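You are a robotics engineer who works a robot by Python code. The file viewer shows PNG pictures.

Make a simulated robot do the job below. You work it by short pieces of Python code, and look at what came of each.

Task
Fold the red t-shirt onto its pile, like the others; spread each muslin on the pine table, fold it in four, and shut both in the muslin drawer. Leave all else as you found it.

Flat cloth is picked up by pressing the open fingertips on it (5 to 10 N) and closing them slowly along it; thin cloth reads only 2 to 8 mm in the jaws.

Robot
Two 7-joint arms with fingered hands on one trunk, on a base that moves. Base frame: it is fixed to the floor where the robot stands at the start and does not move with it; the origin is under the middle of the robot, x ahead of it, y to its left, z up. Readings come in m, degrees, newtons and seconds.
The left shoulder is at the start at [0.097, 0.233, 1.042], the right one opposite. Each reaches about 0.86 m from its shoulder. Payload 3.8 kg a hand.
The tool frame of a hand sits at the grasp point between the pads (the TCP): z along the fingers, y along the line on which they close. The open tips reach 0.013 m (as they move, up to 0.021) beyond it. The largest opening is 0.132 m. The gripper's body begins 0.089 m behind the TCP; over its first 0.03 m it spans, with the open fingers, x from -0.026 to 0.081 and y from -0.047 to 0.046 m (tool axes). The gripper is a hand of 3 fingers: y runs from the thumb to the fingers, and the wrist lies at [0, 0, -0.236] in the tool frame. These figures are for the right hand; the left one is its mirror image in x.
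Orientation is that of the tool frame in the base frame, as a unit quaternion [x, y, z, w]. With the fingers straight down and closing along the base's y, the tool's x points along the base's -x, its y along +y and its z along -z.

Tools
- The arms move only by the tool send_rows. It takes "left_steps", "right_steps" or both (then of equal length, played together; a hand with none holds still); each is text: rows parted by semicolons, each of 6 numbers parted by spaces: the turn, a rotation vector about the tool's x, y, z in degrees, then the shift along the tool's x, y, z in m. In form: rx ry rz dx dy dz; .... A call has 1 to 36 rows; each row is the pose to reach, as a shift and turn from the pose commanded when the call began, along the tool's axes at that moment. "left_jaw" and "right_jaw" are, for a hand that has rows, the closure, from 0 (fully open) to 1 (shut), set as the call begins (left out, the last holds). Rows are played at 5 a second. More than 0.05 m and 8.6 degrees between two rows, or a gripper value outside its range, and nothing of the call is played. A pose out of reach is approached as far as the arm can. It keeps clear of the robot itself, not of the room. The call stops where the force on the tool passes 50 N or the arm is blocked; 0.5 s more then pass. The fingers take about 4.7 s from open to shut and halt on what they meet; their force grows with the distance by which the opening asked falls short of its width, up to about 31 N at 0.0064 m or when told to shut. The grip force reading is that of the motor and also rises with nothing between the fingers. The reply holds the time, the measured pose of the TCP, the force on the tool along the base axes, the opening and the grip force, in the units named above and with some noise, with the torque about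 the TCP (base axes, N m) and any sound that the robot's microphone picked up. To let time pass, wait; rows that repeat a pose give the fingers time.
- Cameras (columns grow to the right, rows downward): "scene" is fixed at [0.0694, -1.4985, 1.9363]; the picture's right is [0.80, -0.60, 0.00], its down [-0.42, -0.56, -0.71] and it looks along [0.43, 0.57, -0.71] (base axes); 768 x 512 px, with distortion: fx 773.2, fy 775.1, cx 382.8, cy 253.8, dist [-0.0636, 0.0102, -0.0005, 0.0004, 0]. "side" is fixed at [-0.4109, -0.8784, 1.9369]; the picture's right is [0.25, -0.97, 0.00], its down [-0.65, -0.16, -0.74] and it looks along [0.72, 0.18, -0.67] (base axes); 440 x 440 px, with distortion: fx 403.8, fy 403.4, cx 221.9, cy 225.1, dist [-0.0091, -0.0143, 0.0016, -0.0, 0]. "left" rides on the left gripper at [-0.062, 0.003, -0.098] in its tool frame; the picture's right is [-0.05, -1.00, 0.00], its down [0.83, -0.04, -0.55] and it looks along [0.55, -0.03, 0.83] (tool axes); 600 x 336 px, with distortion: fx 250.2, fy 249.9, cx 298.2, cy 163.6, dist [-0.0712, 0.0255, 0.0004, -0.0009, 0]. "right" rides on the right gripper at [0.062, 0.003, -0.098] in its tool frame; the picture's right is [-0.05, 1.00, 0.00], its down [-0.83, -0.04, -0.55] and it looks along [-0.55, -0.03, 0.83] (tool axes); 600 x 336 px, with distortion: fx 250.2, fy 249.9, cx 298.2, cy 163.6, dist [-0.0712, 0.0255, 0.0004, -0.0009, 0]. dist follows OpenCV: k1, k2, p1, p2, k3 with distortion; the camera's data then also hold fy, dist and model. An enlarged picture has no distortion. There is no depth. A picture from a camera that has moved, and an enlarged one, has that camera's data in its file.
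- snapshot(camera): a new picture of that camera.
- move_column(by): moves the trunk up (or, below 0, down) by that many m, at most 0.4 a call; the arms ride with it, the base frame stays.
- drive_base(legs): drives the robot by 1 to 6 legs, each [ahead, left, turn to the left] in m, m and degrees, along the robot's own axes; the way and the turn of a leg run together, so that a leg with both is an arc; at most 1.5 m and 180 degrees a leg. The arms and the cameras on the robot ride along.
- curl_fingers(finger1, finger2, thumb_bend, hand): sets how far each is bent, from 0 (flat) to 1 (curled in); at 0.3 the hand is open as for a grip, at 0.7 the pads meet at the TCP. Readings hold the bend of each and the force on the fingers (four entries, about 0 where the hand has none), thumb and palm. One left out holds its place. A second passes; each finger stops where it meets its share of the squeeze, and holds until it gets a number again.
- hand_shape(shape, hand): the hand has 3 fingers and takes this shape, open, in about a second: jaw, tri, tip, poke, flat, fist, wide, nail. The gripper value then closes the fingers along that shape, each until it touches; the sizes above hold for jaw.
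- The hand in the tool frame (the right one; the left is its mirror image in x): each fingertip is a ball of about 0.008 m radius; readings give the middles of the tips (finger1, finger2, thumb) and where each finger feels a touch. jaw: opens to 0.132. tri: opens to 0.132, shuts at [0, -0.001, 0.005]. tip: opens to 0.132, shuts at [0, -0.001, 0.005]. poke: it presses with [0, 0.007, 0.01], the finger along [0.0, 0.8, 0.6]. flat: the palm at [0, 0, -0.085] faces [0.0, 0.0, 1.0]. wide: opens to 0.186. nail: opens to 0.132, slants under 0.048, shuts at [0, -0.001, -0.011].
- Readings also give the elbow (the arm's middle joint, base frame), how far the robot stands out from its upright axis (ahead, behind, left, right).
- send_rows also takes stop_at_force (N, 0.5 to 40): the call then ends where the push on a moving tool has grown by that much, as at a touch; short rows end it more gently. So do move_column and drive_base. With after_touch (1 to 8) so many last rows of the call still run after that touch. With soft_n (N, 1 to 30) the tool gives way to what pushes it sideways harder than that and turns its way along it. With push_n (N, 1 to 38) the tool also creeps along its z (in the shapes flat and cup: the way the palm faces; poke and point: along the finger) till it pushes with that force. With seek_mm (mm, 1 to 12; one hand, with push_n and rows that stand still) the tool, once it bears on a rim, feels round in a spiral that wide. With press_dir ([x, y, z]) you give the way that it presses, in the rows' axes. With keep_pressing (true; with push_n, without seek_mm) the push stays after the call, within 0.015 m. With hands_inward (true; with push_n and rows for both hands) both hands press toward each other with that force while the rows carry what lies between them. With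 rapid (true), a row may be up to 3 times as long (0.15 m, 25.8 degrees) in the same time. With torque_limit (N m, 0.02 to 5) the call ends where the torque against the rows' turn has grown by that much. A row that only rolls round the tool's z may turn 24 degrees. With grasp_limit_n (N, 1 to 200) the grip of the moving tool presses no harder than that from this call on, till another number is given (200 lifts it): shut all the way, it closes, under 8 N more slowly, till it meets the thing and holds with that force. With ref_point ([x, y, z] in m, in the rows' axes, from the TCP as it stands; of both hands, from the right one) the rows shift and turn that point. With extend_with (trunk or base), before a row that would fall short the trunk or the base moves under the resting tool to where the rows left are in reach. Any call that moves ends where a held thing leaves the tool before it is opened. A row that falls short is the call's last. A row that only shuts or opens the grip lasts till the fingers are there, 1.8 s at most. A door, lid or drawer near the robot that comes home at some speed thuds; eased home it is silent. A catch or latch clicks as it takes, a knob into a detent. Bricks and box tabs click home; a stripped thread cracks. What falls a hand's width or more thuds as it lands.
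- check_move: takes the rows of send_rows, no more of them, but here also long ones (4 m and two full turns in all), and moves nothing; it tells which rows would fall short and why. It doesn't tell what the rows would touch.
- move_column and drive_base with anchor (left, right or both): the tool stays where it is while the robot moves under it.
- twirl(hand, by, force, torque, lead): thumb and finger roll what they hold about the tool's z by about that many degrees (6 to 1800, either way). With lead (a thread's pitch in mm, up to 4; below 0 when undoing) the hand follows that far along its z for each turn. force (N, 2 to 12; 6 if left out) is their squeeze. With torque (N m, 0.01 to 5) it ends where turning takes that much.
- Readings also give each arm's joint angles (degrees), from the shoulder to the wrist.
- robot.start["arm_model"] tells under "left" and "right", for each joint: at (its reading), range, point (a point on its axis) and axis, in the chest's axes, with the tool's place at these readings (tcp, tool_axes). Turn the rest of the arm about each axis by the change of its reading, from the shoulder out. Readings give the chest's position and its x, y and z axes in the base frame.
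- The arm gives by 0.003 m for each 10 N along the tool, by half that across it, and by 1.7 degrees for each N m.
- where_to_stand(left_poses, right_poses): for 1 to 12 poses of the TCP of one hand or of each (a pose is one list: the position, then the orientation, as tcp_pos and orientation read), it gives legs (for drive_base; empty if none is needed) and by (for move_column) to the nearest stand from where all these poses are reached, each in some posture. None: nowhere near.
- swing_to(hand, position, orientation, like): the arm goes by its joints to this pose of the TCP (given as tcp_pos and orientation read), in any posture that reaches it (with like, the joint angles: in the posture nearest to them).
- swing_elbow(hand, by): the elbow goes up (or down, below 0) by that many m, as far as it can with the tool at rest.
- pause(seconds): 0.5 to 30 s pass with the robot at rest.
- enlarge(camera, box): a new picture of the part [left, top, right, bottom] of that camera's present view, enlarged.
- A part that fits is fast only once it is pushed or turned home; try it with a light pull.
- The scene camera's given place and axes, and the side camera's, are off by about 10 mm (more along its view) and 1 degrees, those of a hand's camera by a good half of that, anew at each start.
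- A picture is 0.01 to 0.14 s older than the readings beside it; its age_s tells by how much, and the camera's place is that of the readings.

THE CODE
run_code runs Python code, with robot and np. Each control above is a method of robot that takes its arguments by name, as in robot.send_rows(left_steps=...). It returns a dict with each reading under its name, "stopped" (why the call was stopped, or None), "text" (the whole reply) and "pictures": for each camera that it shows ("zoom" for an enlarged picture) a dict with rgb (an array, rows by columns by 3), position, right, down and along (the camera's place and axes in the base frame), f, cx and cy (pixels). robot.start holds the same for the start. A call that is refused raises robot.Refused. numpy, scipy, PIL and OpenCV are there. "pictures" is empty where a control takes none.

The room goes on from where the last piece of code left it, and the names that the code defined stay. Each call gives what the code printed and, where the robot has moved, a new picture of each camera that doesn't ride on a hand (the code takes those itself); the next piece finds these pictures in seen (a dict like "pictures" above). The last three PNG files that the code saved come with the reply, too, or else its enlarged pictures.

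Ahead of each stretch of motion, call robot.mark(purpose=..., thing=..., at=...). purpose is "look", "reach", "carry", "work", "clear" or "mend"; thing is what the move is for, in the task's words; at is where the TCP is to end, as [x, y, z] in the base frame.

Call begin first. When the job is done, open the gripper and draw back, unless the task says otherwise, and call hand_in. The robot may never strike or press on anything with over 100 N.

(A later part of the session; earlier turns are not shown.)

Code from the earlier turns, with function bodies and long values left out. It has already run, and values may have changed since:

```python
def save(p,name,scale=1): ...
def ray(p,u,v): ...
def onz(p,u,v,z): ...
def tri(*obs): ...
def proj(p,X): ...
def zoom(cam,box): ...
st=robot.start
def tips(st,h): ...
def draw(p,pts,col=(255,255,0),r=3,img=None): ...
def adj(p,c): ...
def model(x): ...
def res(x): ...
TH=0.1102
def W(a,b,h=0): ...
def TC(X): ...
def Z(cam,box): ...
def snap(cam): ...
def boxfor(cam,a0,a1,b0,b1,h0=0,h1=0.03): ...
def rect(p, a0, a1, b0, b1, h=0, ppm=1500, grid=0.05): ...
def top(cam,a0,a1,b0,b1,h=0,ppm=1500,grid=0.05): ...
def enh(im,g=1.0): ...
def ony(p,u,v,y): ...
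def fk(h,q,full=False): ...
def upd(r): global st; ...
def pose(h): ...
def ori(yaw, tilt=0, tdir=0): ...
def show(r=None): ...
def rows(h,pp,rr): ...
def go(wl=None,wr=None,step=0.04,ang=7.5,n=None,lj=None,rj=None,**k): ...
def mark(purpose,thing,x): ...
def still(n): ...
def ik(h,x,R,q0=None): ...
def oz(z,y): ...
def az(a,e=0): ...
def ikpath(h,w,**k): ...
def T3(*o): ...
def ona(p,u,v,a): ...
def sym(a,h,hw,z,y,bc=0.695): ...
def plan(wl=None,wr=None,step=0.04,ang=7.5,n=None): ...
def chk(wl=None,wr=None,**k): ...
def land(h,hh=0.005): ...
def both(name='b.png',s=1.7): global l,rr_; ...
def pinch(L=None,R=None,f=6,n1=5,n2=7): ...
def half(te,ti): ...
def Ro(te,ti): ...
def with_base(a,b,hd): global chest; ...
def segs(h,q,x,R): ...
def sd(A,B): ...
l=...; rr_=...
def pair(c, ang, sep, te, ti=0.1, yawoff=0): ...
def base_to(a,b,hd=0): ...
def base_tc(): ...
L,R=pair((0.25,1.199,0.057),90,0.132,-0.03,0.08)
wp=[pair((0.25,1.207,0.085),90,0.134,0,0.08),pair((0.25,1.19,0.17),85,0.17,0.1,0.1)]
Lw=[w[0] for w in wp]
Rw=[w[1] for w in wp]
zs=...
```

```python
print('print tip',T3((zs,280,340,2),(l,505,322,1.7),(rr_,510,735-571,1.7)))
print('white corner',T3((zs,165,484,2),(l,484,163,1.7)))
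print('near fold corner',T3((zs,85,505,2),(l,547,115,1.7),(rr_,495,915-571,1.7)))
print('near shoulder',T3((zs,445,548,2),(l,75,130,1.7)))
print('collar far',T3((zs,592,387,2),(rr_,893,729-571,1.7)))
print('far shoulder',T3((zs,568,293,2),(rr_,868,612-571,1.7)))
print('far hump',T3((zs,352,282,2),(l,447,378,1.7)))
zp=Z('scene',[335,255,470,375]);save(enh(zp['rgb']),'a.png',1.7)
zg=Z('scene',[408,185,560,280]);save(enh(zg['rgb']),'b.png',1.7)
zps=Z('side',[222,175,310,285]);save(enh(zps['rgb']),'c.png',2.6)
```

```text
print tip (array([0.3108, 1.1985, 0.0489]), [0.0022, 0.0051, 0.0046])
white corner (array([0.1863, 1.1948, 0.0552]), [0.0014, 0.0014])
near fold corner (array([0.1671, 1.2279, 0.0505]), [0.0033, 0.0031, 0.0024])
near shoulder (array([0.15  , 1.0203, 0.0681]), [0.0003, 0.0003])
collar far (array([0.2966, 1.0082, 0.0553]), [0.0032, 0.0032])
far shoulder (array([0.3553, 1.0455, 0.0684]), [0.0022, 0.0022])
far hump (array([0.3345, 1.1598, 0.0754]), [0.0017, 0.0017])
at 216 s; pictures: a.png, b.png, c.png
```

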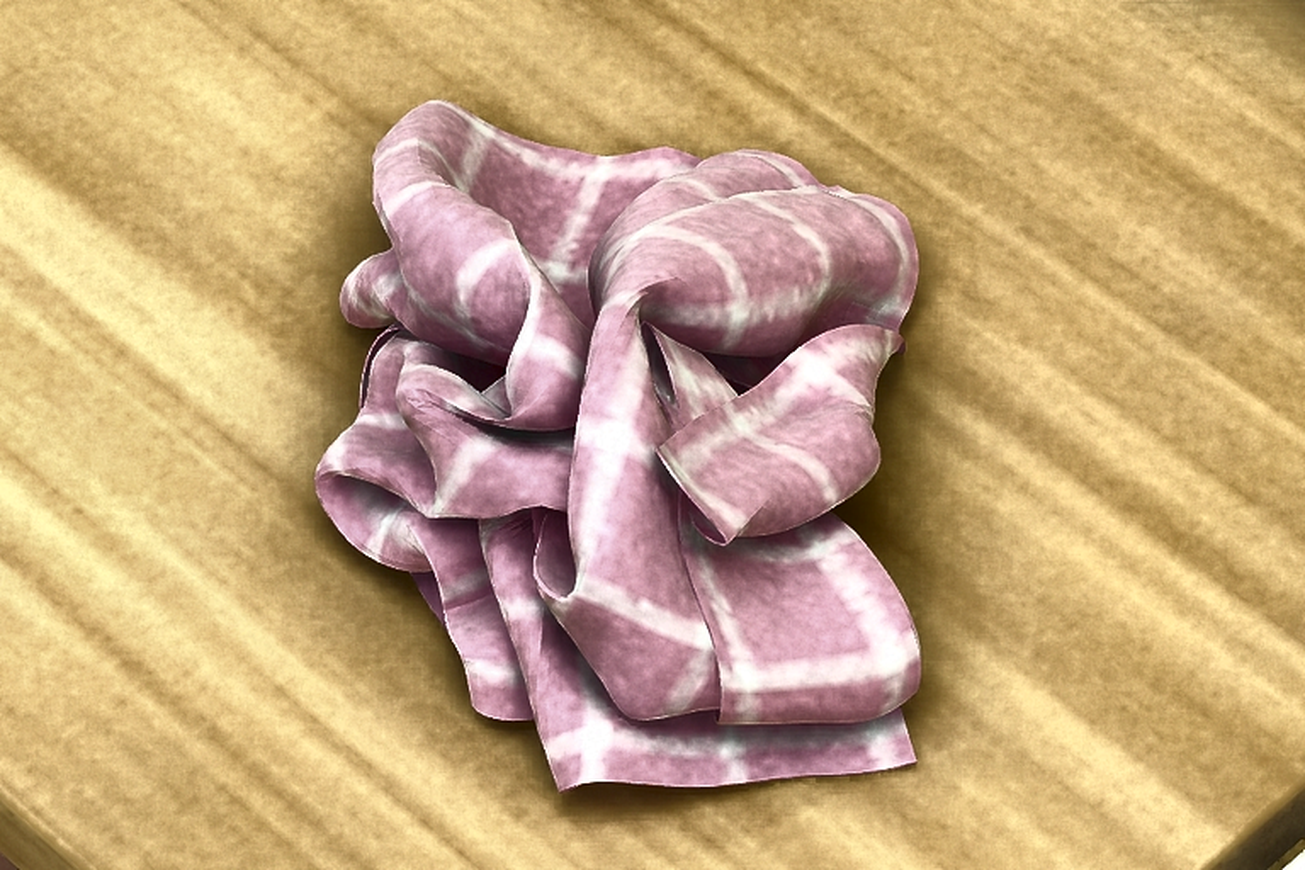

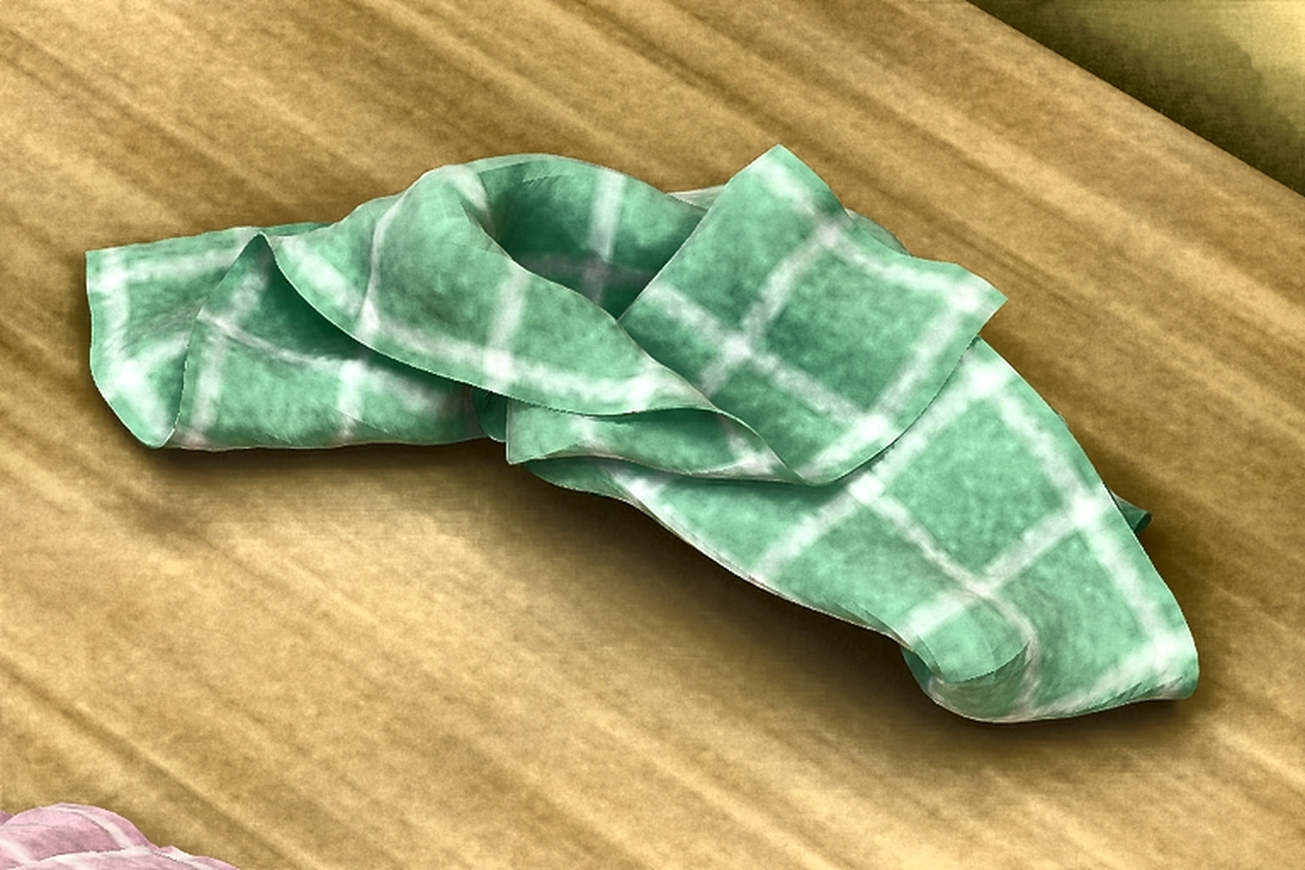

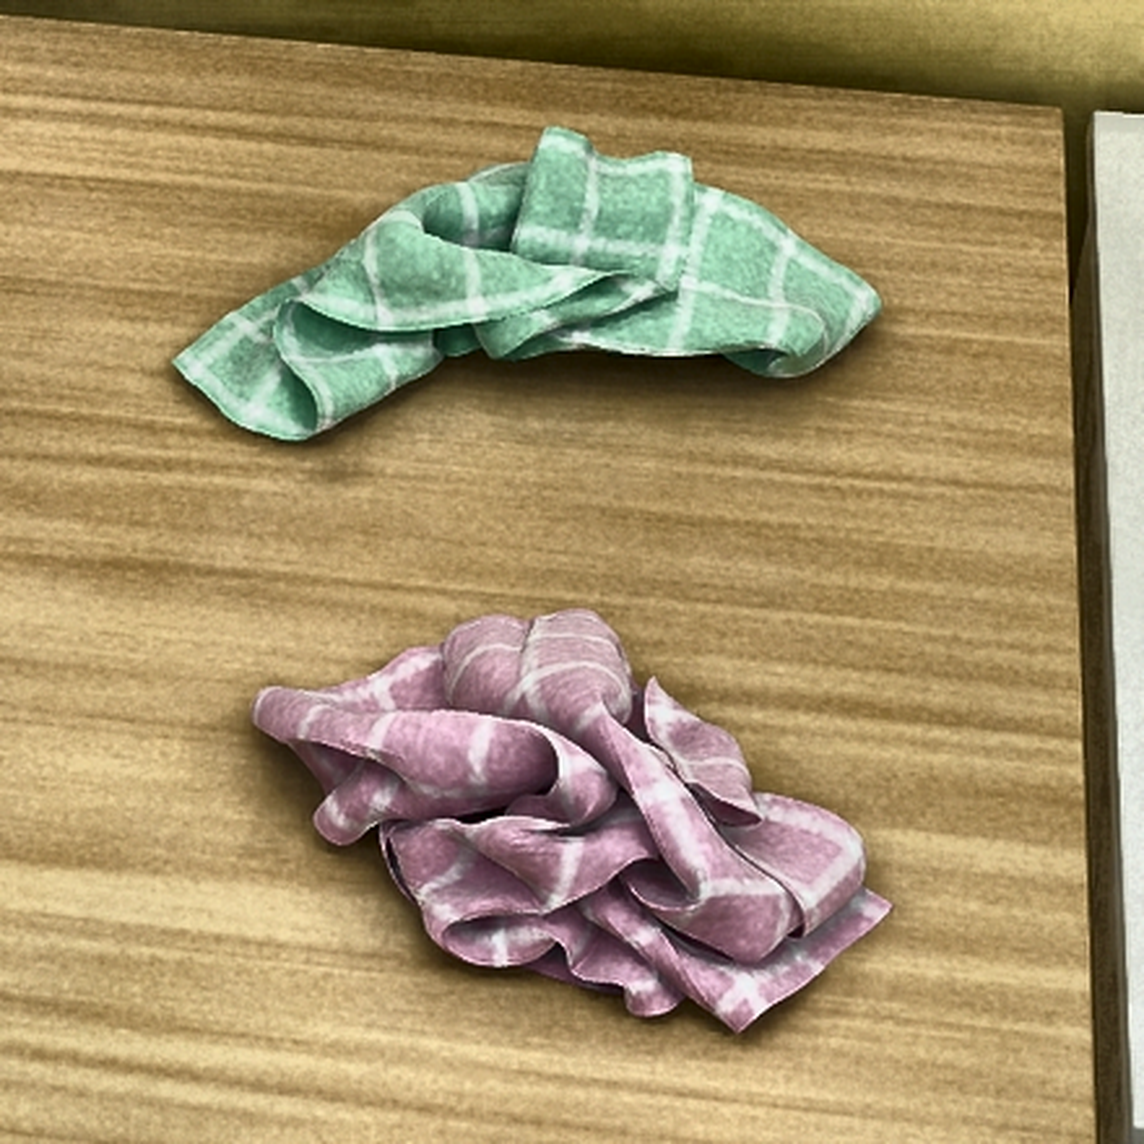

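```python
def legs_to(*goals):
    x,y,t=st['robot x, y, heading'];out=[]
    for a,b,hd in goals:
        p=W(a,b)[:2];d=p-[x,y];dt=np.degrees(TH)+hd-t;tm=np.radians(t+dt/2);k=1/np.sinc(np.radians(dt)/2/np.pi)
        out.append([float(k*d@[np.cos(tm),np.sin(tm)]),float(k*d@[-np.sin(tm),np.cos(tm)]),float(dt)]);x,y=p;t+=dt
    return out
for n,a,b in[('gL',(88,252),(175,362)),('gT',(1005,297),(690,157)),('gM',(508,462),(495,358)),('gR',(1195,690),(882,302))]:
    print(n,T3((zg,*a,1.7),(zps,*b,2.6)))
for n,a,b in[('p1',(915,762),(892,905)),('p2',(560,790),(738,1032)),('p3',(720,722),(803,935)),('p4',(660,450),(700,785)),('p5',(903,345),(653,678)),('p6',(725,545),(757,820))]:
    print(n,T3((zp,*a,1.7),(zps,*b,2.6)))
mark('reach','muslin',(0.43,0.37,0.17))
r=upd(robot.drive_base(legs=legs_to((-0.26,0.72,0),(-0.205,0.40,0))));print(r['stopped'],base_tc());show()
both()
zc=Z('scene',[90,50,230,150]);save(zc,'a.png',1.4)
```

```text
gL (array([0.4304, 0.3734, 0.0115]), [0.0005, 0.0005])
gT (array([0.5336, 0.168 , 0.0639]), [0.0002, 0.0002])
gM (array([0.4398, 0.2405, 0.0219]), [0.0003, 0.0003])
gR (array([0.506 , 0.0807, 0.0148]), [0.0019, 0.0019])
p1 (array([0.1712, 0.0713, 0.0024]), [0.0001, 0.0001])
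p2 (array([0.0987, 0.1252, 0.0059]), [0.0003, 0.0003])
p3 (array([0.1345, 0.1047, 0.0207]), [0.0001, 0.0001])
p4 (array([0.1548, 0.1472, 0.0715]), [0.0006, 0.0006])
p5 (array([0.2664, 0.1644, 0.012 ]), [0.0014, 0.0014])
p6 (array([0.1562, 0.1251, 0.0542]), [0.0004, 0.0004])
None (array([-0.22 ,  0.404]), np.float64(-2.2))
left tc [0.304 0.375 0.169] y [-0.7  -0.71 -0.1 ] z [ 0.14 -0.   -0.99] F [-0.1, 0.1, 0.0] gap 0.0233 gf 0.0 q [138.6, 42.4, -78.8, 87.4, -76.7, 93.4, 123.1]
right tc [0.426 0.255 0.17 ] y [-0.71 -0.69 -0.1 ] z [-0.01  0.14 -0.99] F [-0.4, 0.5, 0.3] gap 0.024 gf 0.0 q [130.6, 46.8, -75.3, 52.1, -74.5, 99.3, -9.7]
t 221.4 base [0.243, -0.5983, 4.1] chest [0.293, -0.5949, 1.0308]
at 221 s; pictures: scene, side, b.png, a.png
```

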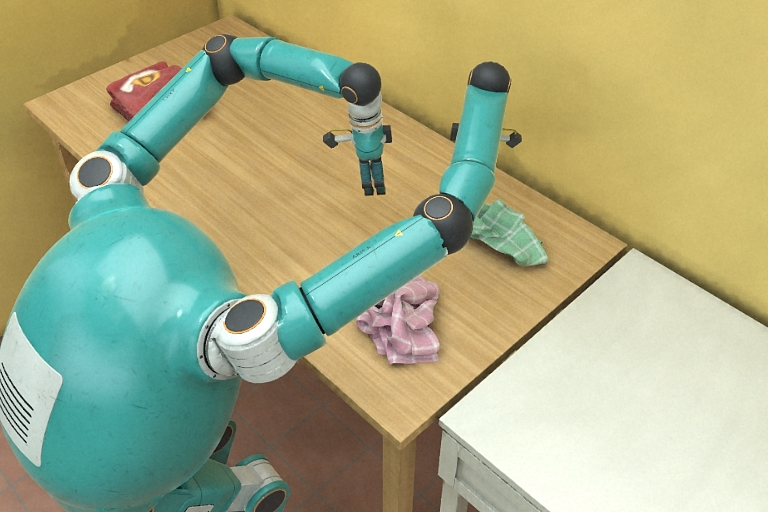

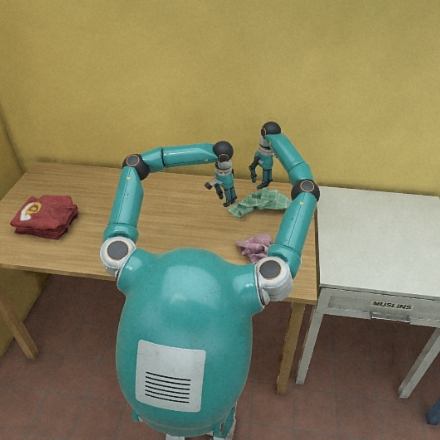

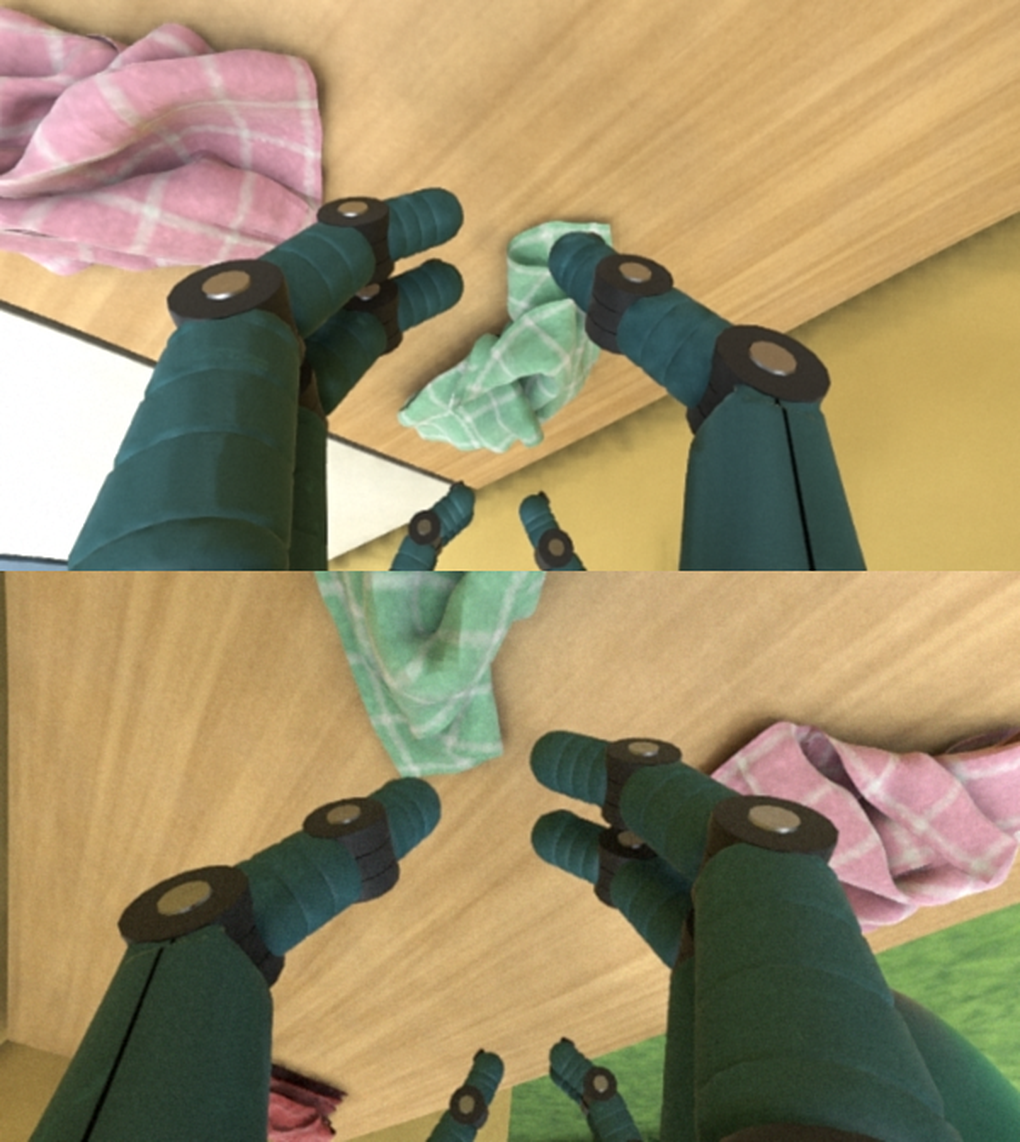

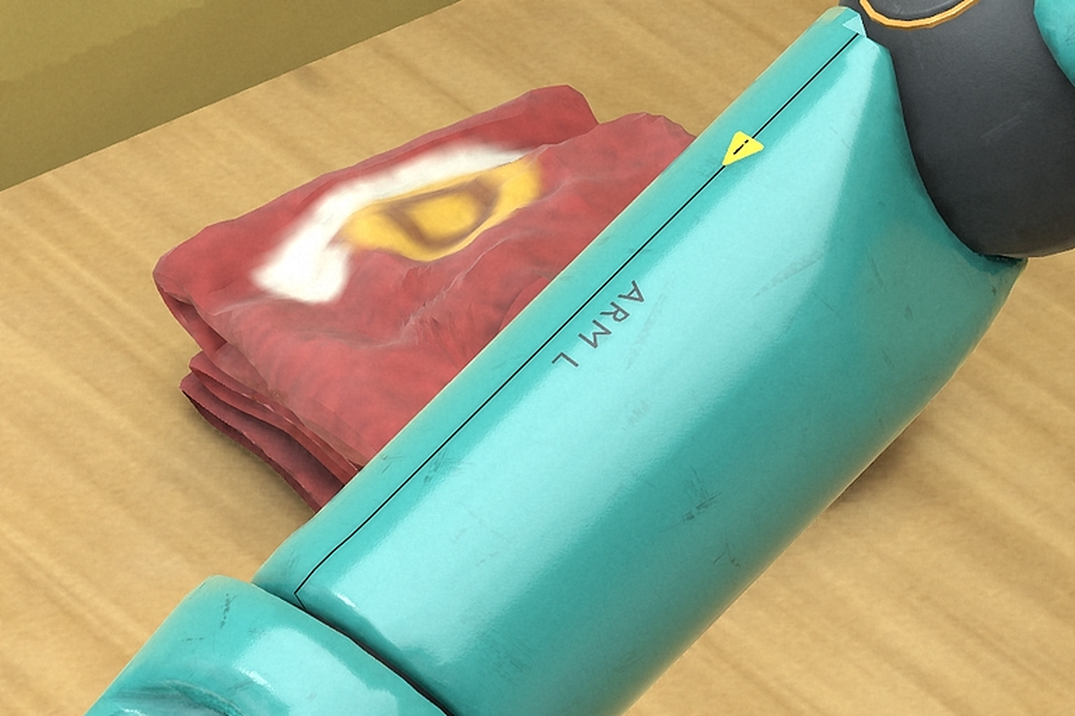

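```python
s=snap('scene');d=snap('side')
save(np.hstack([s['rgb'],np.pad(d['rgb'],((0,72),(0,0),(0,0)))]),'a.png',1.3)
both()
t1=top('scene',0.0,0.68,-0.05,0.55,0.02,1200);t2=top('side',0.0,0.68,-0.05,0.55,0.02,1200)
save(np.hstack([t1,t2]),'c.png')
print({k:v for k,v in st.items() if k not in('text','pictures')})
```

```text
{'stopped': None, 't': 221.4, 'left_tcp_pos': [0.7667, -0.5694, 0.9653], 'left_orientation': [0.942, -0.328, 0.064, -0.029], 'left_wrist_force': [-0.1, 0.1, 0.0], 'left_wrist_torque': [-0.01, -0.01, -0.01], 'left_finger_gap': 0.0233, 'left_grasp_force': 0.0, 'left_shape': 'jaw', 'left_bend': [0.63, 0.63, 0.63], 'left_finger forces': [0.0, 0.1, 0.0, 0.0, 0.0, 0.0], 'left_fingertips': [[-0.0118, 0.0205, 0.0047], [0.0116, 0.0206, 0.0049], [0.0005, -0.0214, 0.0045]], 'left_joint angles': [138.6, 42.4, -78.8, 87.4, -76.7, 93.4, 123.1], 'left_elbow': [0.6171, -0.2999, 1.1622], 'right_tcp_pos': [0.9009, -0.6758, 0.9663], 'right_orientation': [0.94, -0.334, -0.034, -0.063], 'right_wrist_force': [-0.4, 0.5, 0.3], 'right_wrist_torque': [-0.08, -0.07, -0.01], 'right_finger_gap': 0.024, 'right_grasp_force': 0.0, 'right_shape': 'jaw', 'right_bend': [0.63, 0.63, 0.63], 'right_finger forces': [0.0, 0.0, 0.1, 0.0, 0.0, 0.0], 'right_fingertips': [[0.0116, 0.0198, 0.0045], [-0.0122, 0.0205, 0.0049], [-0.0005, -0.0202, 0.0036]], 'right_joint angles': [130.6, 46.8, -75.3, 52.1, -74.5, 99.3, -9.7], 'right_elbow': [0.6659, -0.871, 1.1259], 'trunk travel left (down, up)': [-0.331, 0.15], 'robot x, y, heading': [0.243, -0.5983, 4.1], 'stands out': [0.72, 0.28, 0.32, 0.37], 'chest position': [0.293, -0.5949, 1.0308], 'chest axes': [[0.8593, 0.064, -0.5075], [-0.0744, 0.9972, -0.0003], [0.506, 0.038, 0.8617]], 'arm_model': {'left': {'at': [132.26, 46.85, -75.38, 84.21, -74.11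, 98.22, -21.62], 'range': [[-66.0, 170.0], [-23.0, 147.0], [-147.0, 147.0], [2.0, 144.0], [-164.0, 164.0], [-115.0, 115.0], [-172.0, 172.0]], 'point': [[0.02, 0.1739, 0.0], [0.0351, 0.2328, 0.0326], [0.0973, 0.2619, 0.1007], [0.2479, 0.3014, 0.2668], [0.2899, 0.2256, 0.3161], [0.3402, 0.0397, 0.3783], [0.3679, 0.0399, 0.3308]], 'axis': [[0.0, -0.9553, -0.2955], [-0.6726, -0.2187, 0.707], [-0.643, -0.3001, -0.7046], [0.7432, -0.0227, -0.6687], [-0.2486, 0.9185, -0.3075], [0.8009, 0.3735, 0.4681], [-0.5037, -0.0027, 0.8639]], 'slides': [False, False, False, False, False, False, False], 'tcp': [0.4593, 0.0403, 0.1741], 'tool_axes': [[-0.8639, -0.0055, -0.5037], [-0.0061, 1.0, -0.0005], [0.5037, 0.0027, -0.8639]]}, 'right': {'at': [147.18, 97.03, -82.08, 128.45, 124.37, -100.54, -24.83], 'range': [[-66.0, 170.0], [-23.0, 147.0], [-147.0, 147.0], [2.0, 144.0], [-164.0, 164.0], [-115.0, 115.0], [-172.0, 172.0]], 'point': [[0.02, -0.1739, 0.0], [0.0311, -0.2318, 0.0359], [0.0403, -0.3185, 0.0777], [0.0741, -0.5081, 0.199], [0.109, -0.4357, 0.258], [0.1624, -0.2546, 0.3308], [0.19, -0.2549, 0.2833]], 'axis': [[0.0, -0.9553, 0.2955], [0.8404, -0.1602, -0.5178], [0.0956, -0.8966, 0.4325], [-0.9059, 0.1017, 0.4111], [0.2637, 0.8951, 0.3596], [0.785, -0.4158, 0.4593], [0.5029, -0.0053, -0.8643]], 'slides': [False, False, False, False, False, False, False], 'tcp': [0.2812, -0.2558, 0.1265], 'tool_axes': [[-0.8643, -0.0045, -0.5029], [-0.0013, 1.0, -0.0068], [0.5029, -0.0053, -0.8643]]}}, "left joints allow a turn about the tool's z of": [290.0, -50.0], 'stopped in row 8 (left hand)': "the force on the tool changed by as much as was asked; the commanded pose now lies on the row's line, as far along as the tool got", 'left_mean force': [0.09, 0.64, 0.76], 'right_mean force': [-0.41, 0.43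, 0.49], "right joints allow a turn about the tool's z of": [180.0, -160.0], 'left_touch': [None, [0.0124, 0.0236, 0.0146], None], 'stopped in row 3 (right hand)': 'the held thing left the tool; the commanded pose is now the measured one'}
at 221 s; pictures: a.png, b.png, c.png
```

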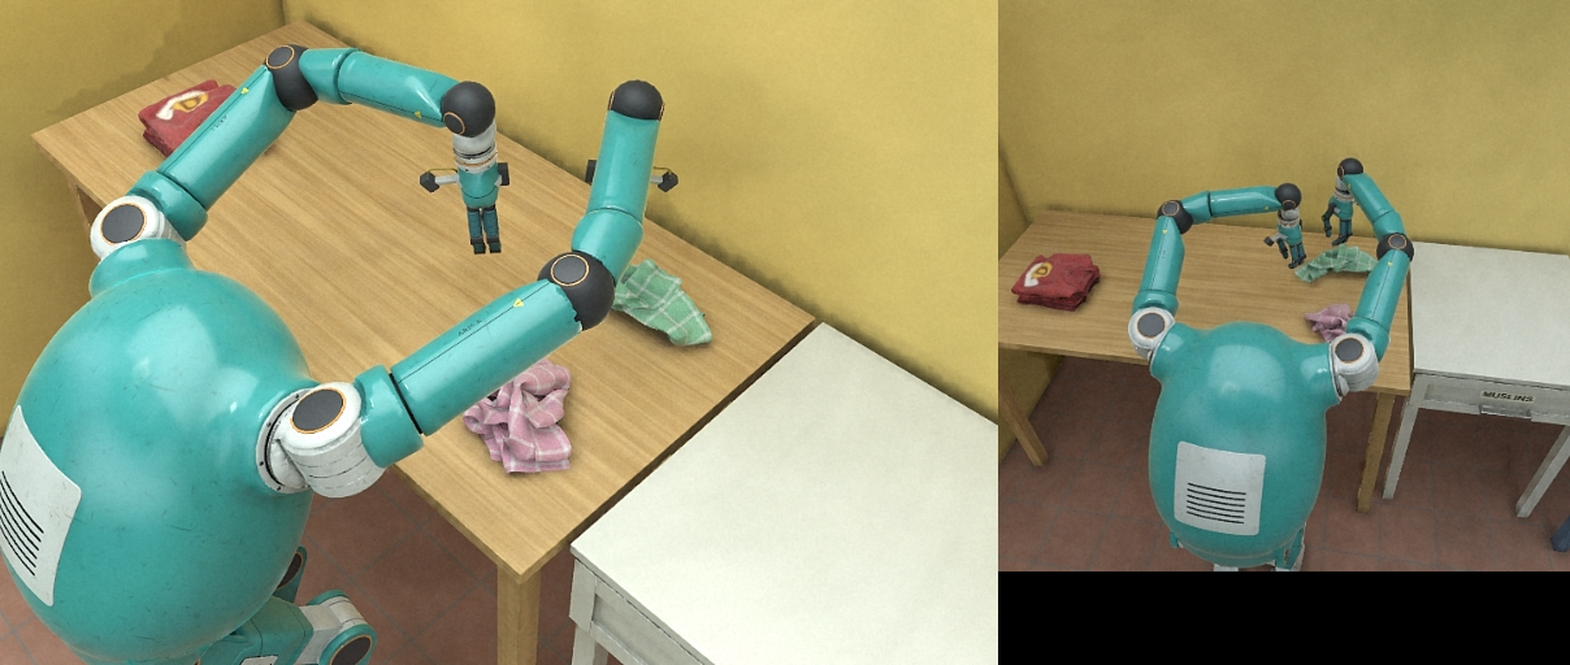

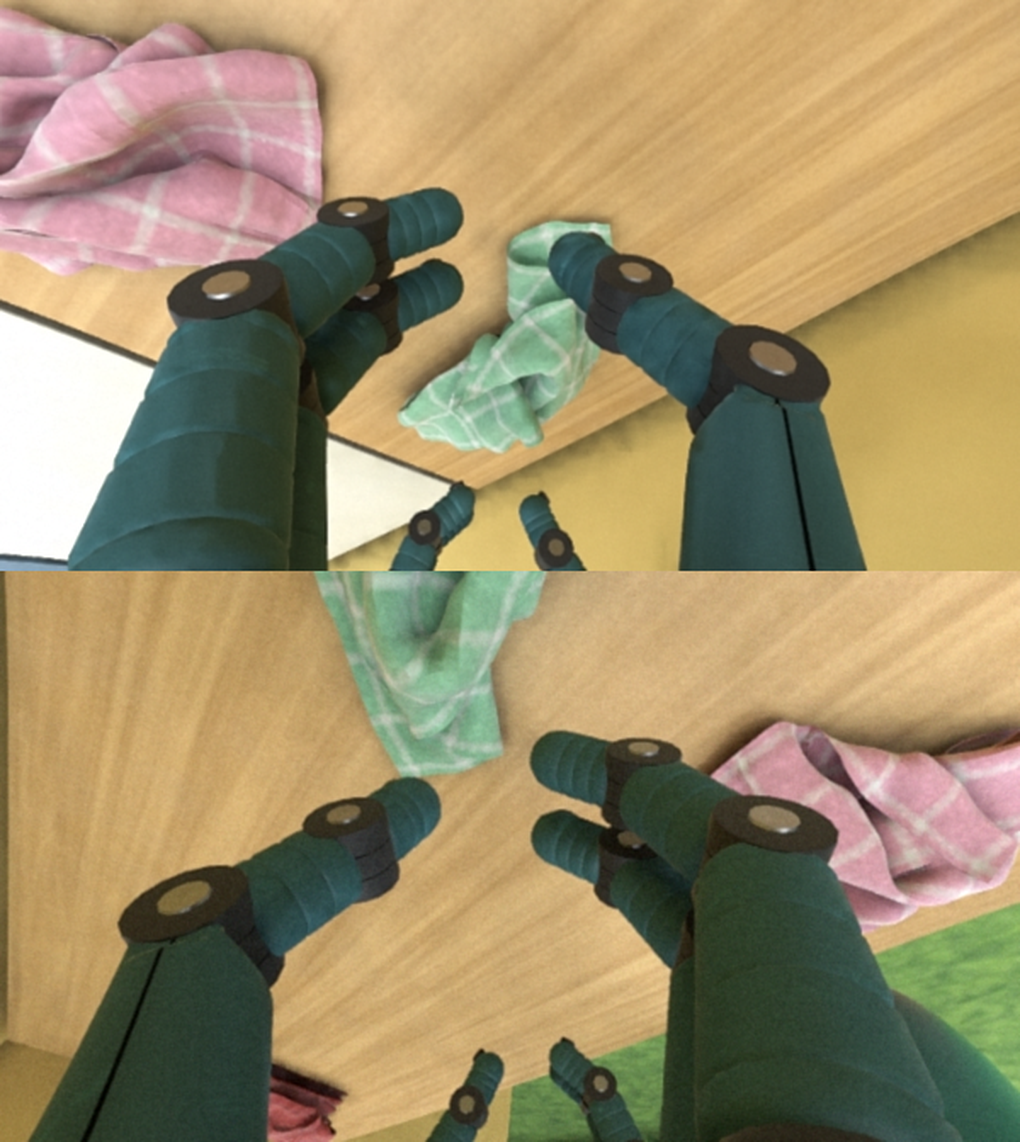

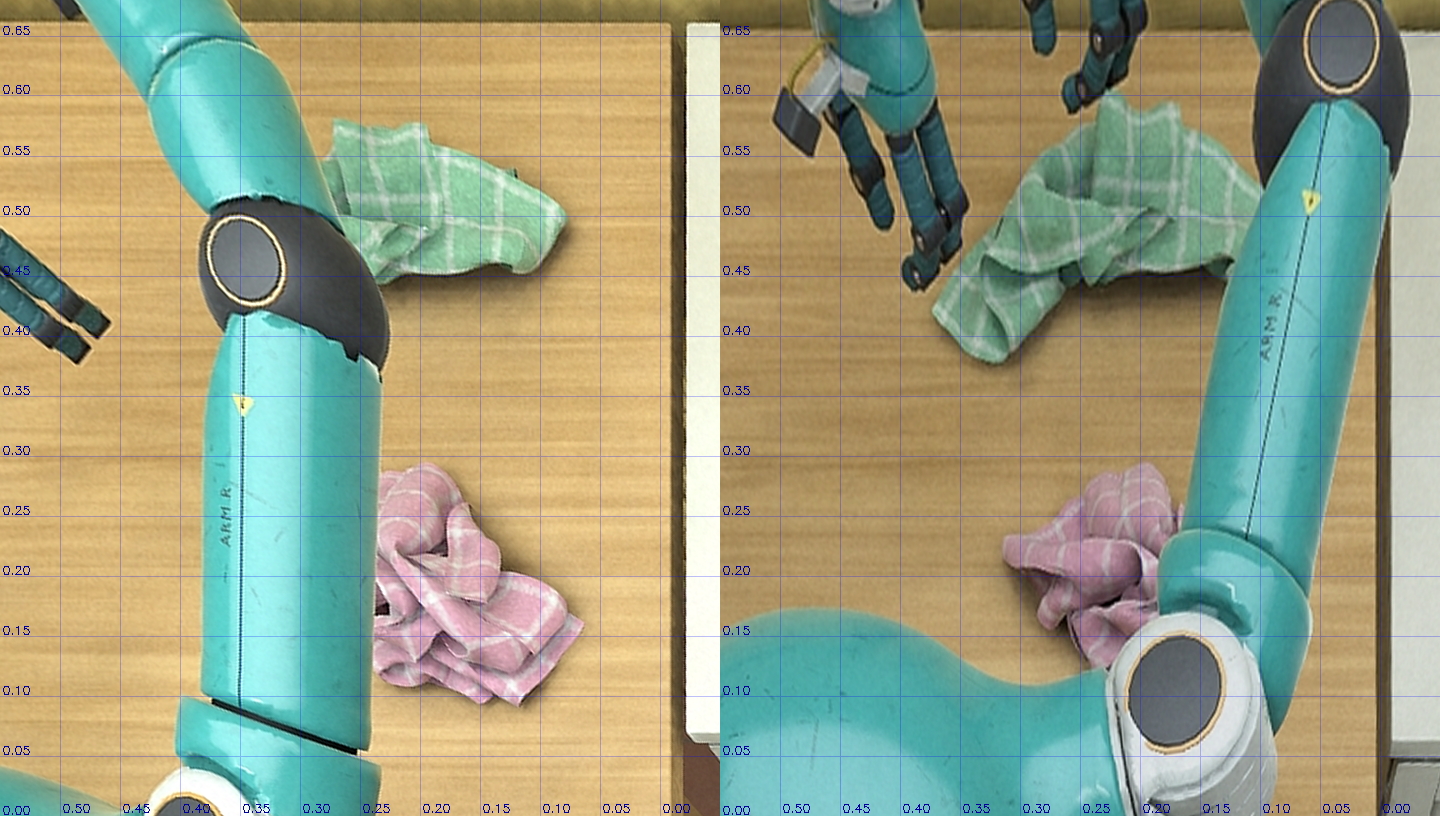

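```python
zs=Z('side',[220,170,300,230]);zl=zoom('left',[220,110,380,280]);zr=zoom('right',[170,0,340,130])
save(zs,'a.png',1.3);save(zl,'b.png',1.3);save(zr,'c.png',1.3)
print(zs['rgb'].shape,zl['rgb'].shape,zr['rgb'].shape)
```

```text
(440, 440, 3) (332, 600, 3) (332, 600, 3)
at 221 s; pictures: a.png, b.png, c.png
```

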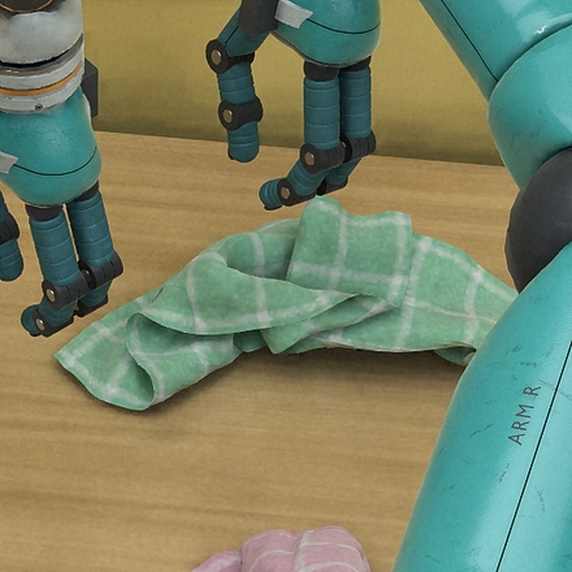

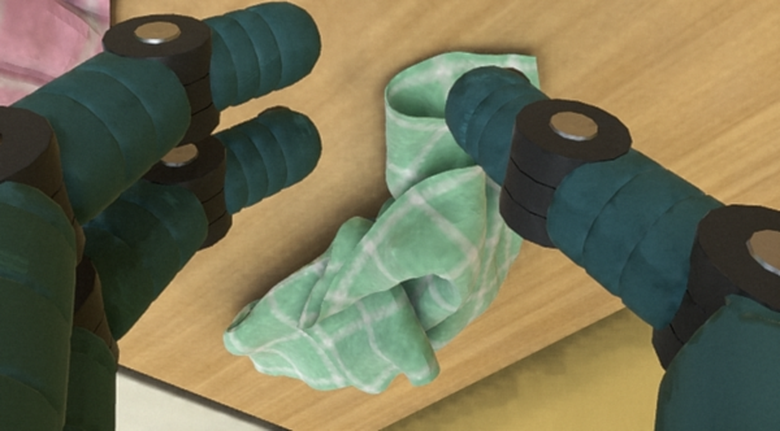

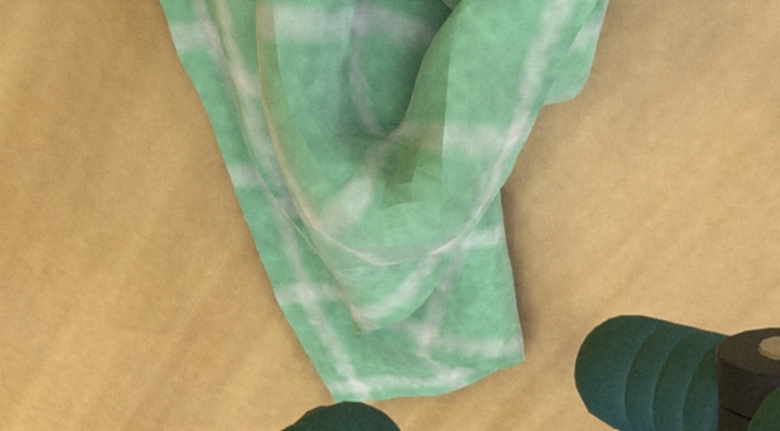

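```python
zc=Z('scene',[465,185,555,275])
pts=[W(0.430,0.373,0.011),W(0.534,0.168,0.064),W(0.440,0.2405,0.022),W(0.506,0.081,0.015)]
save(draw(zc,pts),'a.png',1.6);save(draw(zs,pts),'b.png',1.8);zl=zoom('left',[225,165,365,275]);save(draw(zl,pts),'c.png',1.8)
print(TC(zc['position']),TC(zs['position']),TC(zl['position']))
```

```text
[-0.5027 -0.4787  1.1337] [-0.9073  0.1957  1.1402] [0.2435 0.4167 0.2596]
at 221 s; pictures: a.png, b.png, c.png
```

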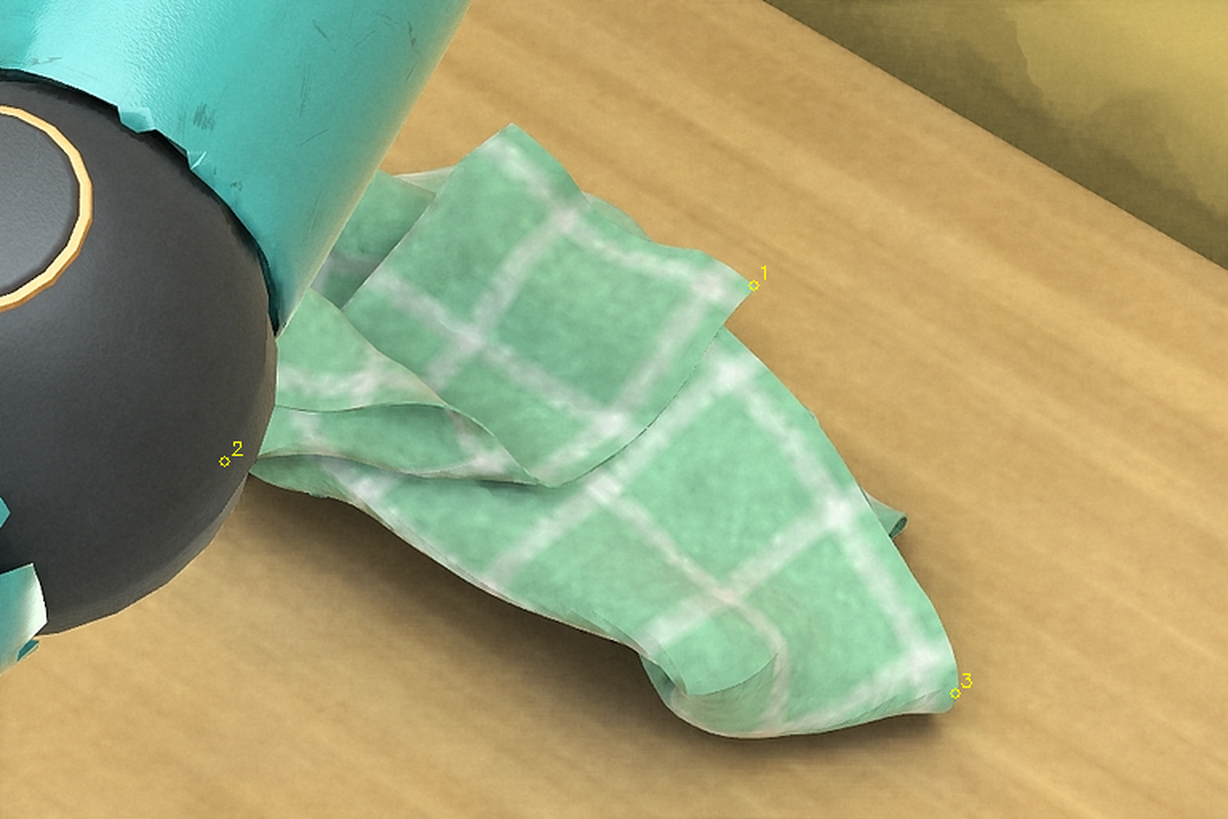

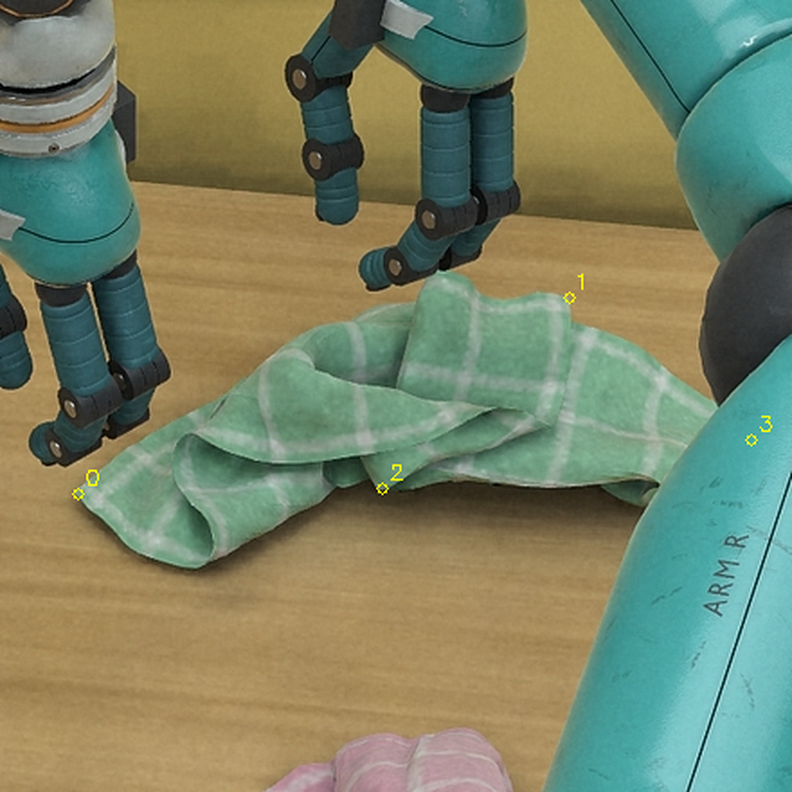

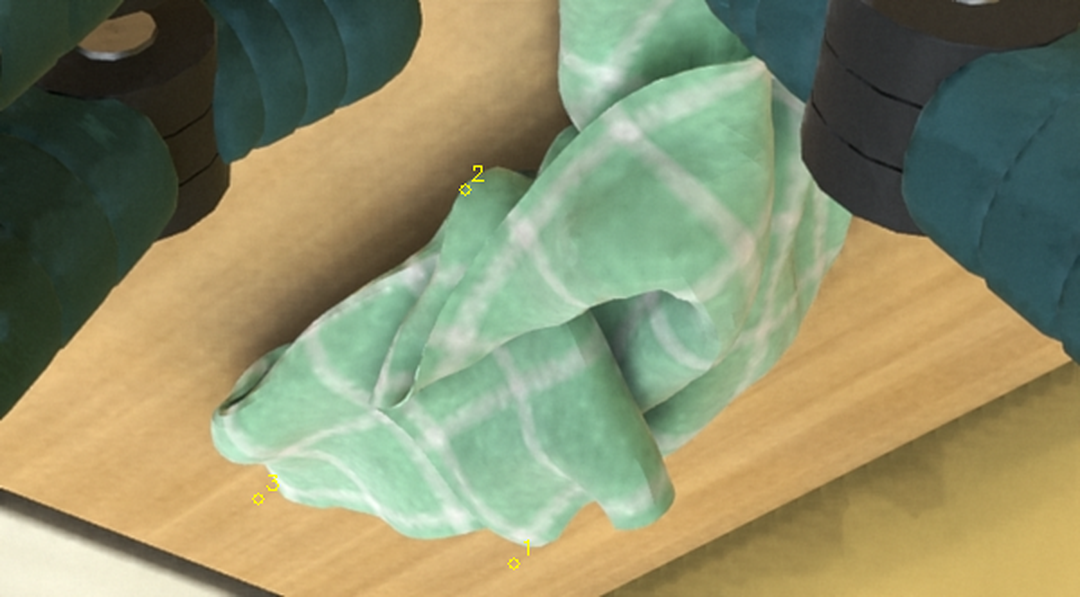

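```python
for n,a_,b_ in [('flapX',(712,287),(555,313)),('lowX',(737,375),(583,335)),('flap2',(607,425),(548,392)),('flap3',(566,217),(474,313)),('flap4',(474,337),(467,381)),('ridge',(512,124),(447,273)),('bend',(548,485),(553,425)),('low2',(836,514),(665,380)),('low3',(604,492),(568,425))]:
    print(n,T3((zc,*a_,1.6),(zs,*b_,1.8)))
print(T3((zs,555,313,1.8),(zl,525,523,1.8)),T3((zs,548,392,1.8),(zl,437,437,1.8)),T3((zs,447,273,1.8),(zl,672,505,1.8)))
```

```text
flapX (array([0.526 , 0.1737, 0.0623]), [0.0019, 0.0019])
lowX (array([0.52  , 0.1594, 0.0525]), [0.0011, 0.0011])
flap2 (array([0.4915, 0.1732, 0.0436]), [0.0009, 0.0009])
flap3 (array([0.5167, 0.2093, 0.066 ]), [0.0024, 0.0024])
flap4 (array([0.4866, 0.209 , 0.0499]), [0.0013, 0.0013])
ridge (array([0.5093, 0.2223, 0.0912]), [0.0018, 0.0018])
bend (array([0.4664, 0.1697, 0.0447]), [0.0004, 0.0004])
low2 (array([0.5104, 0.1219, 0.04  ]), [0.0003, 0.0003])
low3 (array([0.4795, 0.1634, 0.0365]), [0.0016, 0.0016])
(array([0.535 , 0.1729, 0.0532]), [0.0, 0.0]) (array([0.4977, 0.1727, 0.0385]), [0.0007, 0.0007]) (array([0.5404, 0.2224, 0.0668]), [0.0005, 0.0005])
at 221 s; pictures: none, as the robot has not moved
```

```python
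wl=[((0.420,0.352,0.075),ori(148))];wr=[((0.30,0.20,0.18),ori(180,45,70))]
if chk(wl,wr):
    mark('reach','green muslin',(0.420,0.352,0.075))
    r=go(wl,wr,lj=0.65,rj=0.6);show(r)
both()
zs=Z('side',[220,170,300,230]);save(zs,'a.png',1.8)
zc=Z('scene',[410,150,555,275]);save(zc,'c.png',1.4)
```

```text
11 rows: every row is in reach
left tc [0.42  0.352 0.074] y [-0.85  0.53  0.01] z [-0.01  0.01 -1.  ] F [0.2, 0.4, 0.3] gap 0.0451 gf 0.0 q [129.1, 19.2, -79.0, 35.0, -82.5, 94.6, 13.7]
right tc [0.3   0.199 0.18 ] y [-0.97  0.09 -0.24] z [ 0.24  0.66 -0.71] F [-0.8, 0.6, 0.0] gap 0.0517 gf 0.1 q [106.5, 95.0, -60.7, 109.1, -51.3, 58.6, 34.4]
t 224.1 base [0.2431, -0.5985, 4.1] chest [0.2935, -0.5954, 1.0307]
at 224 s; pictures: scene, side, b.png, a.png, c.png
```

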